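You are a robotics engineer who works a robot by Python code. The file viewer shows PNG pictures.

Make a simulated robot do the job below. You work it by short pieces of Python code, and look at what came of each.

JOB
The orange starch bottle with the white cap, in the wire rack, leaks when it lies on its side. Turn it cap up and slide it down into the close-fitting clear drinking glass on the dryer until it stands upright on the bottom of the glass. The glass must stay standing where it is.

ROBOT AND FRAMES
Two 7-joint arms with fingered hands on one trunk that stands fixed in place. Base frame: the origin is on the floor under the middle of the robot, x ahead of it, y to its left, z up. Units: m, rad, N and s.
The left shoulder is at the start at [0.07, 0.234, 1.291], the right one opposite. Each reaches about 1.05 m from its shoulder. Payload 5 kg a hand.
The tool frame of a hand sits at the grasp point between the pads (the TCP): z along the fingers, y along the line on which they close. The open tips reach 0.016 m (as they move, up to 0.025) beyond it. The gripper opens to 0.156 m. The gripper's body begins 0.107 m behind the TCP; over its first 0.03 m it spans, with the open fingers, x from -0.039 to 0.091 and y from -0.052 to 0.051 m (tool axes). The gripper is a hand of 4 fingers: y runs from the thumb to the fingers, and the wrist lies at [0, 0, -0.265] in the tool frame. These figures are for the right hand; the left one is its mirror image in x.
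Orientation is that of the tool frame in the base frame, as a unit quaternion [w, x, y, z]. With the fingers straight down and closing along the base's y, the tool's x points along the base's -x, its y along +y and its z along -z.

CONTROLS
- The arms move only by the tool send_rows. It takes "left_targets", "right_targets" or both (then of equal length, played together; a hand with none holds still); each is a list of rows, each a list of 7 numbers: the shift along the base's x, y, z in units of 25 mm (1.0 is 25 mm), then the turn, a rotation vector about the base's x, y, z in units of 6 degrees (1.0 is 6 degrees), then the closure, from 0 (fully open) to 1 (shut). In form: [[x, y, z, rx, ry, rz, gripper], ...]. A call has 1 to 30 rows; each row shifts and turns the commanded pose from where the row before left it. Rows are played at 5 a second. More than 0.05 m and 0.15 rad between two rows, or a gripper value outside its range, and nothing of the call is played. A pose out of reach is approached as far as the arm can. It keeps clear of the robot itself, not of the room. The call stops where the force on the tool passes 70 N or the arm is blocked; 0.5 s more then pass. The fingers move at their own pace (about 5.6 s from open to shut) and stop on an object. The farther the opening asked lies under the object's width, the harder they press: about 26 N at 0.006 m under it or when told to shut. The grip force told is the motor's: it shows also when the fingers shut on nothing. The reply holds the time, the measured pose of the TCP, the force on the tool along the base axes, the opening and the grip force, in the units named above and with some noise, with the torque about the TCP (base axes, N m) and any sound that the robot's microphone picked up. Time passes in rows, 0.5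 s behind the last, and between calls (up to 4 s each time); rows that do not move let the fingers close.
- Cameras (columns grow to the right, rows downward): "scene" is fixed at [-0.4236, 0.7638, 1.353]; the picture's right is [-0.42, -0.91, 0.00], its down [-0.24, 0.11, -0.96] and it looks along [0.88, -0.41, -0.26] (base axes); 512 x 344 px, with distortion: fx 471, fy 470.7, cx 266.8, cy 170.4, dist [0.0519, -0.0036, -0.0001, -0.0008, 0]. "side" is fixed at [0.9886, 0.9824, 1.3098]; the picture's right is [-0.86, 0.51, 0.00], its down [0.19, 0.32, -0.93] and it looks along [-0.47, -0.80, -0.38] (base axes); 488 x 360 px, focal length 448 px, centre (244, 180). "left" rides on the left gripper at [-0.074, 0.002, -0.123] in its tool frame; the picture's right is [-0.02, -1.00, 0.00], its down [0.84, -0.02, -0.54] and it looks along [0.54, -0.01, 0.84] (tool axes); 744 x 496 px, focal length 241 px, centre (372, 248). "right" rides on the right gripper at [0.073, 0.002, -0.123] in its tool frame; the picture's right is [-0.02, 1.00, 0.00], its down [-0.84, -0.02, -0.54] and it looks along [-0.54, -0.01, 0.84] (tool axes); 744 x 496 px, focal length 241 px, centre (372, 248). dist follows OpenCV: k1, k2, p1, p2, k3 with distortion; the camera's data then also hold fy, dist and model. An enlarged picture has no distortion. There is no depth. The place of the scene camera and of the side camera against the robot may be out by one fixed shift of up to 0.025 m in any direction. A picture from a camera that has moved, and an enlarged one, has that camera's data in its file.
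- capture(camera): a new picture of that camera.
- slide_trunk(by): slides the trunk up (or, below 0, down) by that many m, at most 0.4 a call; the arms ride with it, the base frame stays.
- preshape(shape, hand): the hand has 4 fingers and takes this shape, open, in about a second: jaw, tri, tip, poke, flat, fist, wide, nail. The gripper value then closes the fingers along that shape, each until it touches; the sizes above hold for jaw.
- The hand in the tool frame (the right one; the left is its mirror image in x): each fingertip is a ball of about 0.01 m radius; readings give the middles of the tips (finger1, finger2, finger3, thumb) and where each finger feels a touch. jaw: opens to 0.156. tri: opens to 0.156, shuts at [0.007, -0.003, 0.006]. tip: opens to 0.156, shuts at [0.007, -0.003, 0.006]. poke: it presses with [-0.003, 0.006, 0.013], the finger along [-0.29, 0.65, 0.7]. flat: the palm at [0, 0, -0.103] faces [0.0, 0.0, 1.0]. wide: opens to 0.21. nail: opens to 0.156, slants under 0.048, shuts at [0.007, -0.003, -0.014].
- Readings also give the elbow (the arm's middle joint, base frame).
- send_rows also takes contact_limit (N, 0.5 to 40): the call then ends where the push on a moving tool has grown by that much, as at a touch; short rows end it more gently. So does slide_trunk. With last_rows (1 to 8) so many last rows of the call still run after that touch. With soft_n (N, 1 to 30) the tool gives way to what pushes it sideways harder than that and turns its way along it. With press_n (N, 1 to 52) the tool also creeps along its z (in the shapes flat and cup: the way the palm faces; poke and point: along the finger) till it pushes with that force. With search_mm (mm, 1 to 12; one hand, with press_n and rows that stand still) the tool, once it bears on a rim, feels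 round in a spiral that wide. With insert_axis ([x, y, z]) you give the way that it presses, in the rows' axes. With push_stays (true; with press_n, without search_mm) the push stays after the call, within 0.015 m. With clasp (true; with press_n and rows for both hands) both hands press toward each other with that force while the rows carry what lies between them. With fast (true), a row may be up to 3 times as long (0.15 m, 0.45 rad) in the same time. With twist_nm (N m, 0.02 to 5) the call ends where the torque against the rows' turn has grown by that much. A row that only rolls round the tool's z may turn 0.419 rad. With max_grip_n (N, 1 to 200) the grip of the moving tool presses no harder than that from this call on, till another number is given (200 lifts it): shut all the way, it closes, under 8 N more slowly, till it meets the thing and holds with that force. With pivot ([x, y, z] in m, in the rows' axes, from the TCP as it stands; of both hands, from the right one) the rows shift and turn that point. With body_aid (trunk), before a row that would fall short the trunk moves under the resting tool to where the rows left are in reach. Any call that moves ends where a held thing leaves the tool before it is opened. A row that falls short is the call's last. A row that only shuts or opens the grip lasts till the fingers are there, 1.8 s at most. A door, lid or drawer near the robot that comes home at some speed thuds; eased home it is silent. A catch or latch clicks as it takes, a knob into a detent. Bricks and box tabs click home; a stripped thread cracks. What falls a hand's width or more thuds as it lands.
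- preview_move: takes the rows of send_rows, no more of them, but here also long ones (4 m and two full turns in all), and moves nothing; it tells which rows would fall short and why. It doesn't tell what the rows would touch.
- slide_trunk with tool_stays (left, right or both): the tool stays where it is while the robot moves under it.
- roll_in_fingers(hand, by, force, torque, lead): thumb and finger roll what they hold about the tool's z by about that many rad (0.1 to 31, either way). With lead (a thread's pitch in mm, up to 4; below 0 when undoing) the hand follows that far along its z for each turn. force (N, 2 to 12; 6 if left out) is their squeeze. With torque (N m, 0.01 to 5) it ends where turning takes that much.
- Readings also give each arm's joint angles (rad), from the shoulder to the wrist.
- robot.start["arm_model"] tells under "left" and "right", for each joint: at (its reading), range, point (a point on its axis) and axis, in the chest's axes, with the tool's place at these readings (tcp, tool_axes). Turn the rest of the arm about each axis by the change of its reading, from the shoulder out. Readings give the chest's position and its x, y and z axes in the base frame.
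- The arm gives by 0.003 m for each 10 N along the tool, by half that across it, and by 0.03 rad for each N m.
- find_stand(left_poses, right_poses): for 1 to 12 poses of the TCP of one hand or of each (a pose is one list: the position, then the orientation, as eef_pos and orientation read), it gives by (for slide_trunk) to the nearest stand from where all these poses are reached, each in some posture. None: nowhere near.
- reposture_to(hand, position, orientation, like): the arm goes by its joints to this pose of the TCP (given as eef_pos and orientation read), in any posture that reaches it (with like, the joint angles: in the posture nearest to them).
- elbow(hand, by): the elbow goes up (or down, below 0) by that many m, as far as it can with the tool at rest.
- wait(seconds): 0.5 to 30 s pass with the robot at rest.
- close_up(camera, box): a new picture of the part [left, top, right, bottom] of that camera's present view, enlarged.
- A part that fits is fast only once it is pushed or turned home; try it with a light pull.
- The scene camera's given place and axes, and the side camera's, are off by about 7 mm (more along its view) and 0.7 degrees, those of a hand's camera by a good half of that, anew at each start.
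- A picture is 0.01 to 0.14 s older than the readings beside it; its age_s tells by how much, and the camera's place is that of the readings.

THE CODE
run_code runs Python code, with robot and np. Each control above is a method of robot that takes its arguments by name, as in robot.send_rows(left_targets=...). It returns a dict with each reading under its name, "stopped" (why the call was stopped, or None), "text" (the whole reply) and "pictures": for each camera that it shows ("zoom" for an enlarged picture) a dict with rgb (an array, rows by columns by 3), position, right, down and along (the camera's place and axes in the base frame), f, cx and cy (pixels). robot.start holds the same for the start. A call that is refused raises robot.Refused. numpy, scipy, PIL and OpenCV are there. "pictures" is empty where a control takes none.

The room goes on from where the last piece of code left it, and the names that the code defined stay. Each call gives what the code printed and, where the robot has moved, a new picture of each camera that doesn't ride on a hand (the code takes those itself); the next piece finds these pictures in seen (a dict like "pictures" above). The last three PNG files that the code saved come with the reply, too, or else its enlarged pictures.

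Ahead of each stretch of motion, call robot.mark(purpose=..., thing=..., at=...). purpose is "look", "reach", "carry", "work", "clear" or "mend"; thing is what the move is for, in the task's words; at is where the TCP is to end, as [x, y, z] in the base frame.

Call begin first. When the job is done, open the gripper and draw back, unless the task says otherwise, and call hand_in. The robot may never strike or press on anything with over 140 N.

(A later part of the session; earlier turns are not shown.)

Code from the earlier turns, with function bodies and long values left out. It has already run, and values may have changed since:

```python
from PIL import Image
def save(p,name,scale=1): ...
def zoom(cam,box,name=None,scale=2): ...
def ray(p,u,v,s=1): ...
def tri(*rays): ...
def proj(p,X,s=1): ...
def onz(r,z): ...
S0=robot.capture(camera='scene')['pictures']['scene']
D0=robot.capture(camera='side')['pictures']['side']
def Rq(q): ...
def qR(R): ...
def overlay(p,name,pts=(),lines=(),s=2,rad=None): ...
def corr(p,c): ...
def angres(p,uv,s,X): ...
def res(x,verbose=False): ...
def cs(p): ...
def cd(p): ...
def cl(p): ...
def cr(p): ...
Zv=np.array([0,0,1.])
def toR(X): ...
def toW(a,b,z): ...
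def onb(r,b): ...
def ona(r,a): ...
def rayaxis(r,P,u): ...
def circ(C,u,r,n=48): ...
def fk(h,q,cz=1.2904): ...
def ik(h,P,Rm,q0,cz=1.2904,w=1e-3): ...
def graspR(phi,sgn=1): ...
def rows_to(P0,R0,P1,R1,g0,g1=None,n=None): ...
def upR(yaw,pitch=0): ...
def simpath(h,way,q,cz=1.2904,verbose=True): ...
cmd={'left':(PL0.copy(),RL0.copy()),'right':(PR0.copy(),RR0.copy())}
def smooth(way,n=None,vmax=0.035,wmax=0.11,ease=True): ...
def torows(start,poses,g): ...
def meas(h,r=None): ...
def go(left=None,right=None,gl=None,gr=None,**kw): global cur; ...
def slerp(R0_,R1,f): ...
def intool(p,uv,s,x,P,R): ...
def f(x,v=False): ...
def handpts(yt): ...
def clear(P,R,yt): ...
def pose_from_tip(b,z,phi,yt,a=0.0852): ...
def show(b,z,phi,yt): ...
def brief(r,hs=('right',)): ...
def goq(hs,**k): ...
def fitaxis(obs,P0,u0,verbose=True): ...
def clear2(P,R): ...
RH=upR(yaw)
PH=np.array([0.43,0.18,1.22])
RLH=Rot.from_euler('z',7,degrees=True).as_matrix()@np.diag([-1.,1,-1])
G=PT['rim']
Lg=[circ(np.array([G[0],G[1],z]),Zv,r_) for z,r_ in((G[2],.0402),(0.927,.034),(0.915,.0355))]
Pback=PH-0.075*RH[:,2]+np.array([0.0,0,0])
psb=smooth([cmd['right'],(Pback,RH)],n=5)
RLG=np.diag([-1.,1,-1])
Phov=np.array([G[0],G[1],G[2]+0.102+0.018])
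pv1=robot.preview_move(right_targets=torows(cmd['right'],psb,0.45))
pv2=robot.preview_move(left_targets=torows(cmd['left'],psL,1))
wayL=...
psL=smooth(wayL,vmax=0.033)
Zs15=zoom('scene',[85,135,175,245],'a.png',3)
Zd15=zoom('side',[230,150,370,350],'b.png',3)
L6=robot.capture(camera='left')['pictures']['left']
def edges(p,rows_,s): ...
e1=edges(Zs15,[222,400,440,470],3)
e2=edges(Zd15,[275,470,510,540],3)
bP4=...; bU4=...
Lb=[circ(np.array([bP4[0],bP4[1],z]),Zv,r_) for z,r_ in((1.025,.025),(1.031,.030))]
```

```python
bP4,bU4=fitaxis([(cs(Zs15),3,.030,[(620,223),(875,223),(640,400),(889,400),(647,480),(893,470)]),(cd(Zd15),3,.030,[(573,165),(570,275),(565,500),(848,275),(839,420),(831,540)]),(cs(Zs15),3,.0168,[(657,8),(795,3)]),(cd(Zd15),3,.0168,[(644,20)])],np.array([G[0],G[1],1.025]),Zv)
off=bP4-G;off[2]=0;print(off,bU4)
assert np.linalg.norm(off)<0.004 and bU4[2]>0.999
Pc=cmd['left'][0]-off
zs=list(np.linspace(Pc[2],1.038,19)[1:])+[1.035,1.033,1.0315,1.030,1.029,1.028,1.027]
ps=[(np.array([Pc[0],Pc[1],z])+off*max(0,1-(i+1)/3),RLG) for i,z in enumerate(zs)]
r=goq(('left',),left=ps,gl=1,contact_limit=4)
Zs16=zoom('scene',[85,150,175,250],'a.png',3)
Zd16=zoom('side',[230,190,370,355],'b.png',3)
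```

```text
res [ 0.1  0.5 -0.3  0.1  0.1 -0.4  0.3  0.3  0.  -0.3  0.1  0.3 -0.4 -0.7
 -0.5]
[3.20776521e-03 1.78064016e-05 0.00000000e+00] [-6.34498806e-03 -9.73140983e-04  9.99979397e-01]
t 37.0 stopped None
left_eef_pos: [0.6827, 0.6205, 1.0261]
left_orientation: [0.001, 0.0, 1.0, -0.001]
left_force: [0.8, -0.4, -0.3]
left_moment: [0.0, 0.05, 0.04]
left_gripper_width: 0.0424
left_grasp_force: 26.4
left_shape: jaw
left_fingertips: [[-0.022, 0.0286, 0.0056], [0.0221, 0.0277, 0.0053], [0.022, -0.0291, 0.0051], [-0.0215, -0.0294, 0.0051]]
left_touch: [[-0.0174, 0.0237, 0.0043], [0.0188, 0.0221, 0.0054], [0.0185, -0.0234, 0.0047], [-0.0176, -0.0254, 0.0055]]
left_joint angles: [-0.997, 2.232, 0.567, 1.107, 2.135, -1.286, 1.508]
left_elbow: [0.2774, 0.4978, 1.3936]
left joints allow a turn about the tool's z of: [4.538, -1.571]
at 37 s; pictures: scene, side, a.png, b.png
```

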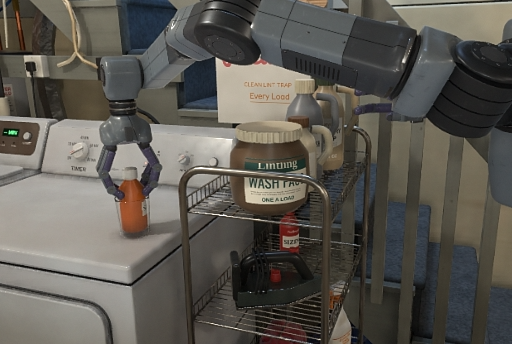

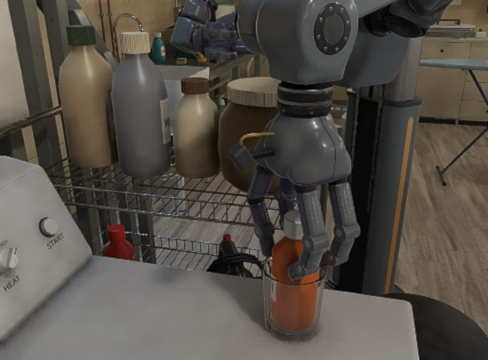

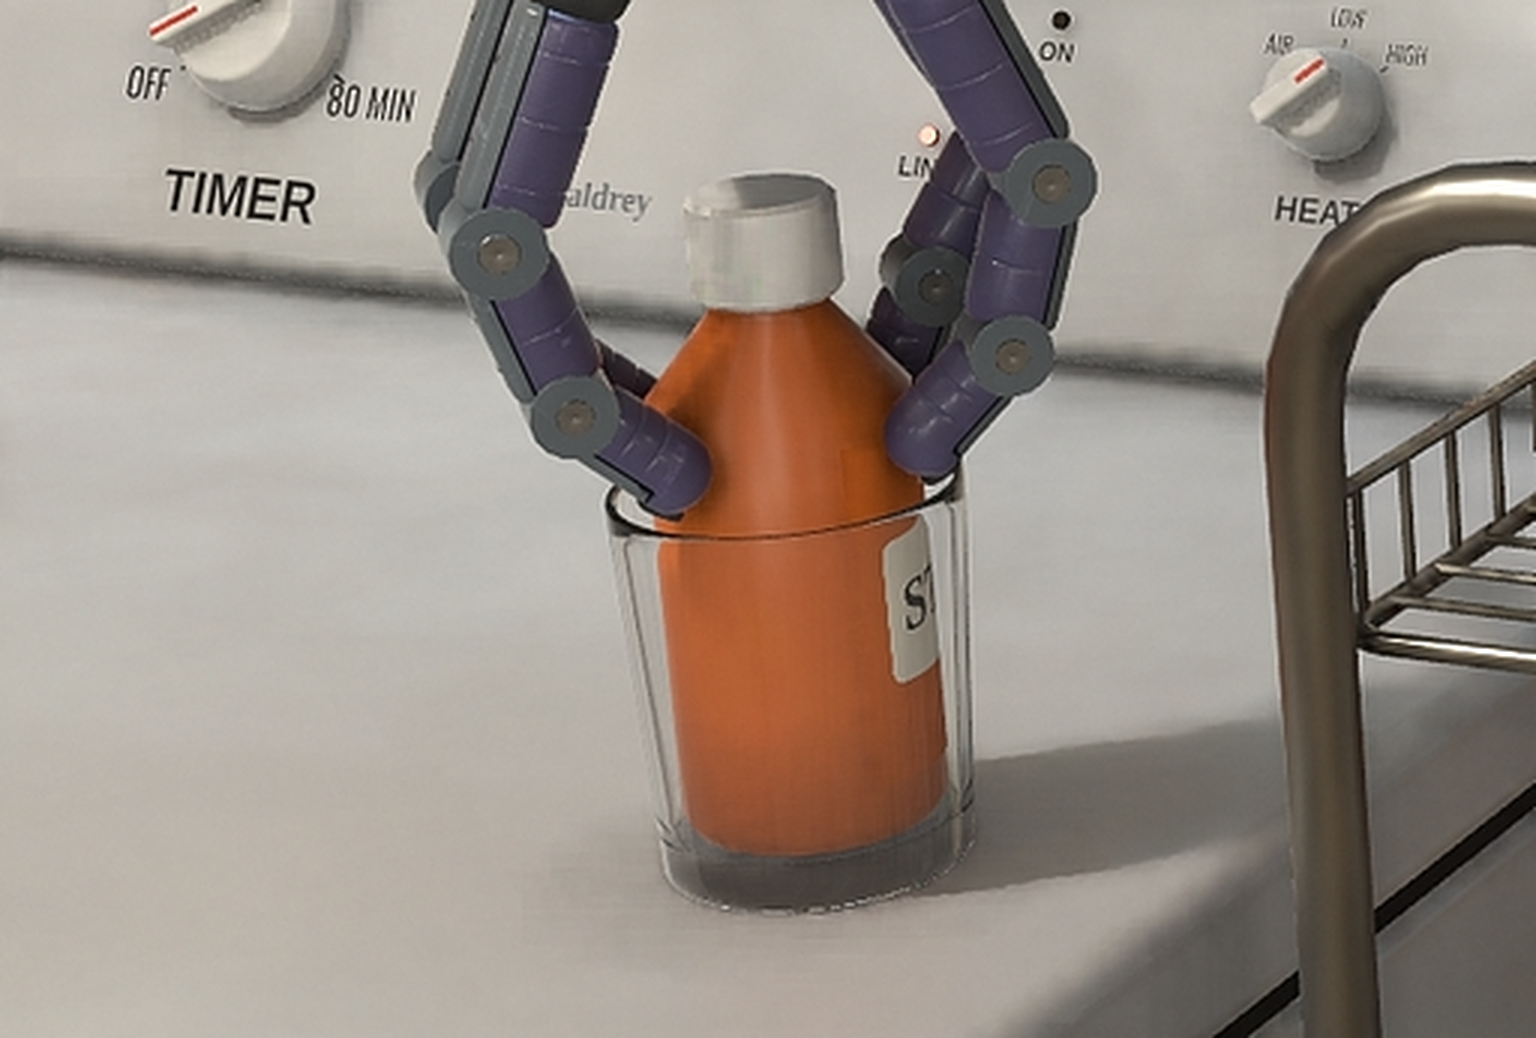

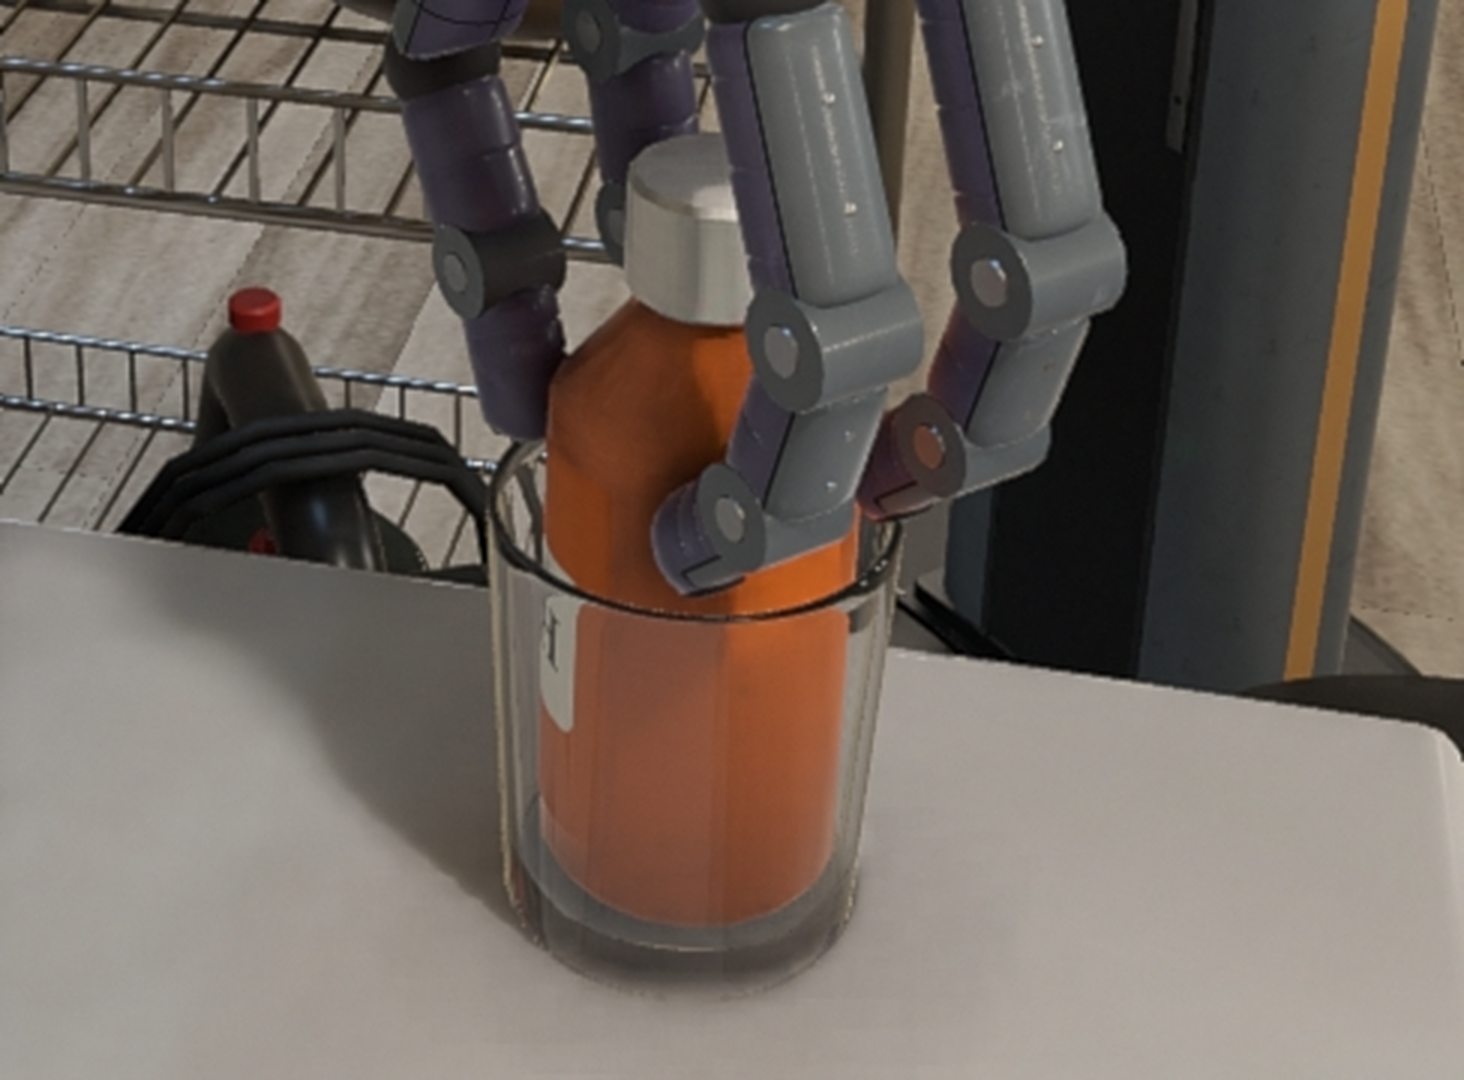

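```python
Pup=cmd['left'][0]+np.array([0,0,0.16])
robot.mark(purpose='clear',thing='orange starch bottle',at=[float(x) for x in Pup])
ps=smooth([cmd['left'],(Pup,RLG)],vmax=0.028)
r=goq(('left',),left=[cmd['left']]+ps,gl=[0.55]+list(np.linspace(0.52,0.25,len(ps))))
Zs17=zoom('scene',[85,150,175,250]);Lb=[circ(np.array([G[0],G[1],z]),Zv,r_) for z,r_ in((0.927,.025),(1.077,.0165))]
overlay(cs(Zs17),'a.png',[],Lg+Lb,s=2)
Zd17=zoom('side',[230,190,370,355]);overlay(cd(Zd17),'b.png',[],Lg+Lb,s=2)
S9=robot.capture(camera='scene')['pictures']['scene']
Image.fromarray(np.hstack([S0['rgb'][60:,90:400],S9['rgb'][60:,90:400]]).astype(np.uint8)).resize((1550,710),Image.LANCZOS).save('c.png')
```

```text
t 40.5 stopped None
left_eef_pos: [0.6833, 0.6194, 1.1857]
left_orientation: [0.001, 0.0, 1.0, -0.001]
left_force: [0.2, 1.0, 0.3]
left_moment: [0.0, 0.02, -0.02]
left_gripper_width: 0.1142
left_grasp_force: 0.1
left_shape: jaw
left_fingertips: [[-0.0219, 0.0678, 0.007], [0.0219, 0.0678, 0.0057], [0.0218, -0.0684, 0.0068], [-0.0216, -0.0671, 0.0073]]
left_joint angles: [-0.834, 2.297, 0.618, 0.977, 2.149, -1.557, 1.47]
left_elbow: [0.2689, 0.481, 1.4375]
left joints allow a turn about the tool's z of: [4.538, -1.571]
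at 40 s; pictures: scene, side, a.png, b.png, c.png
```

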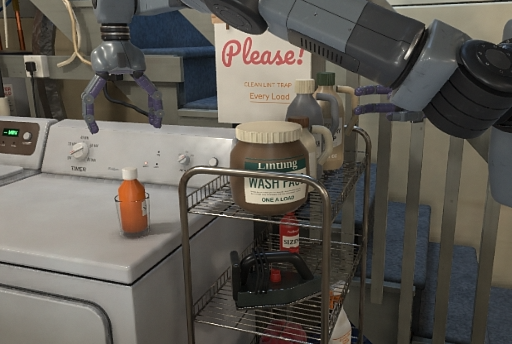

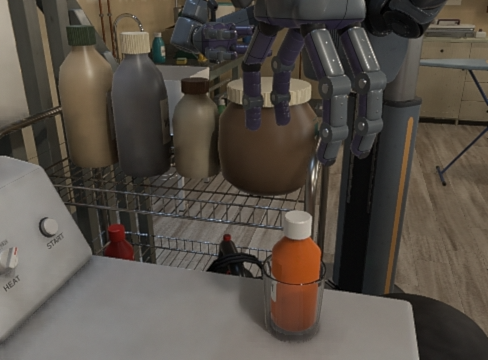

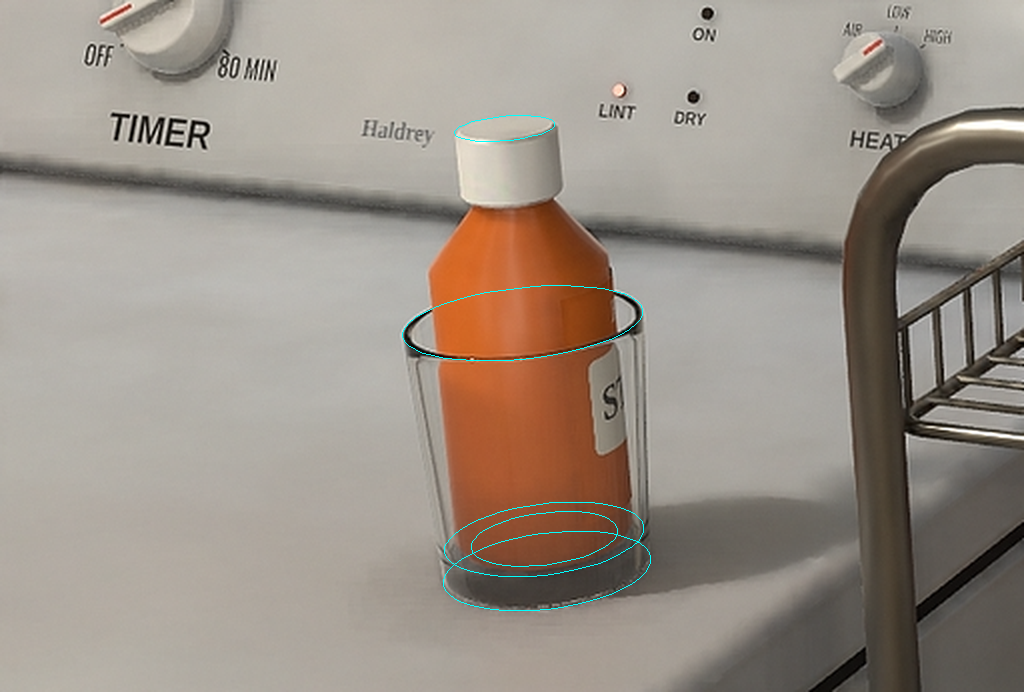

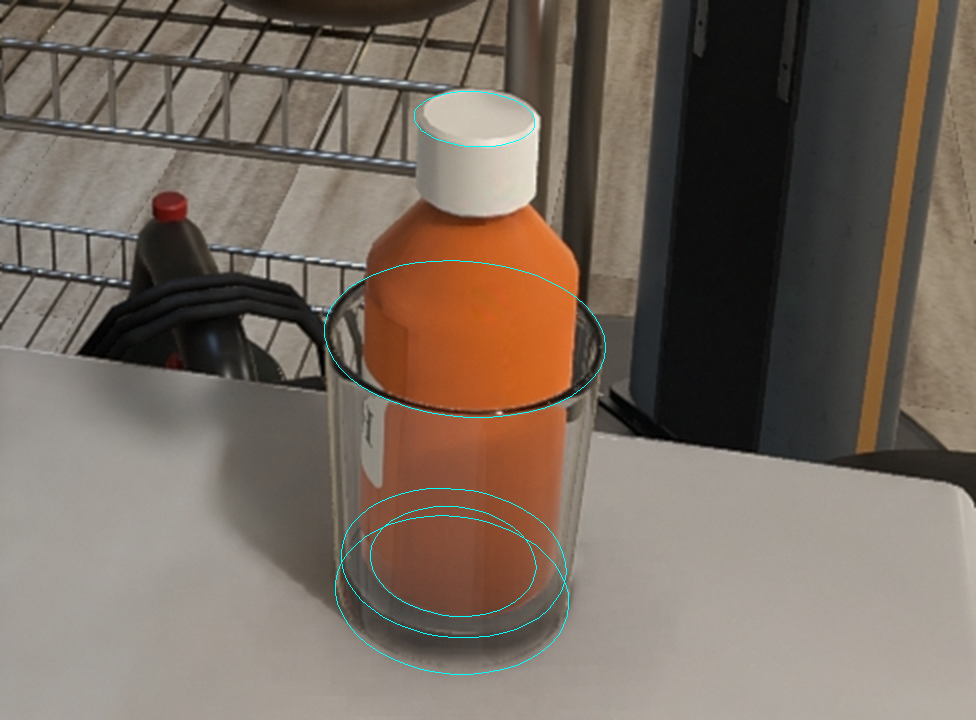

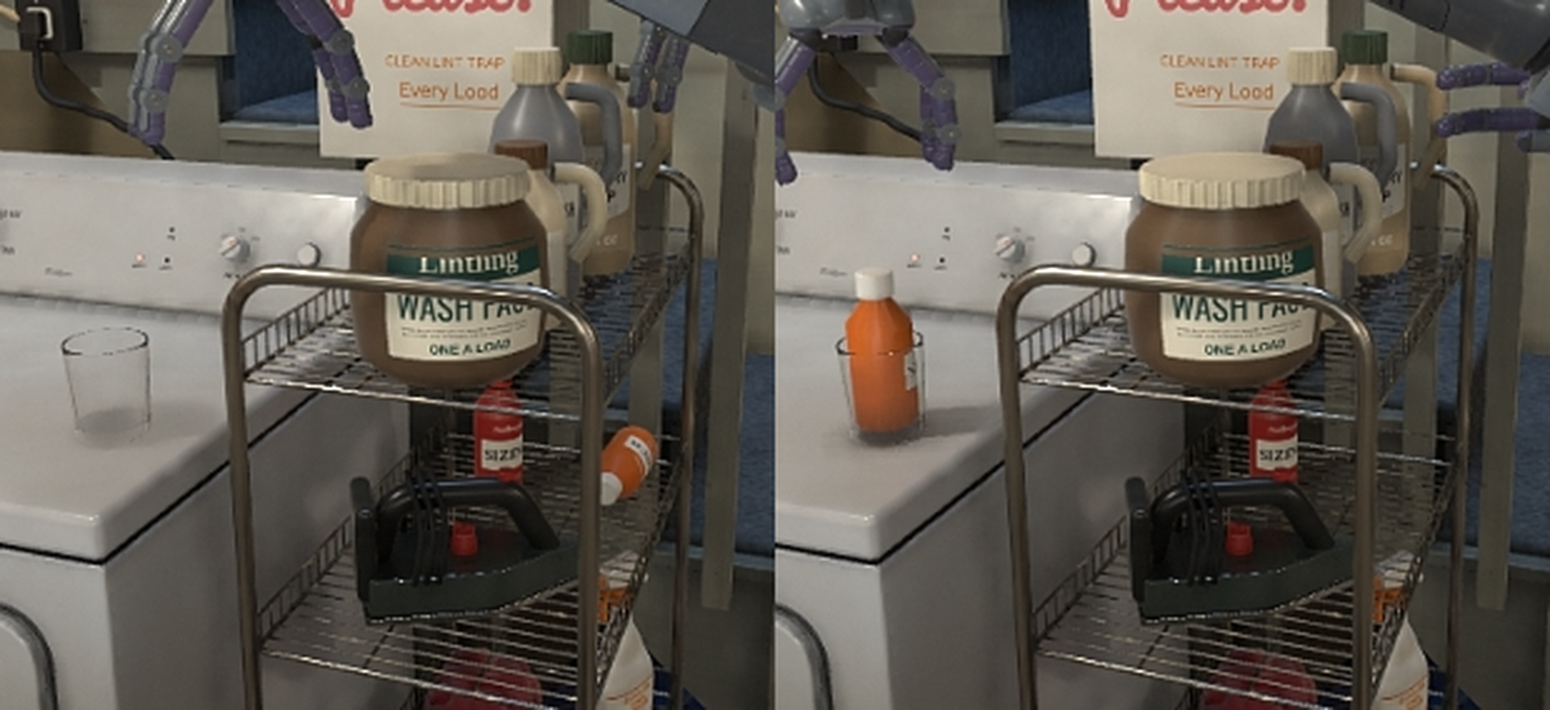

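Request:
hand_in()

```text
Handed in.
```

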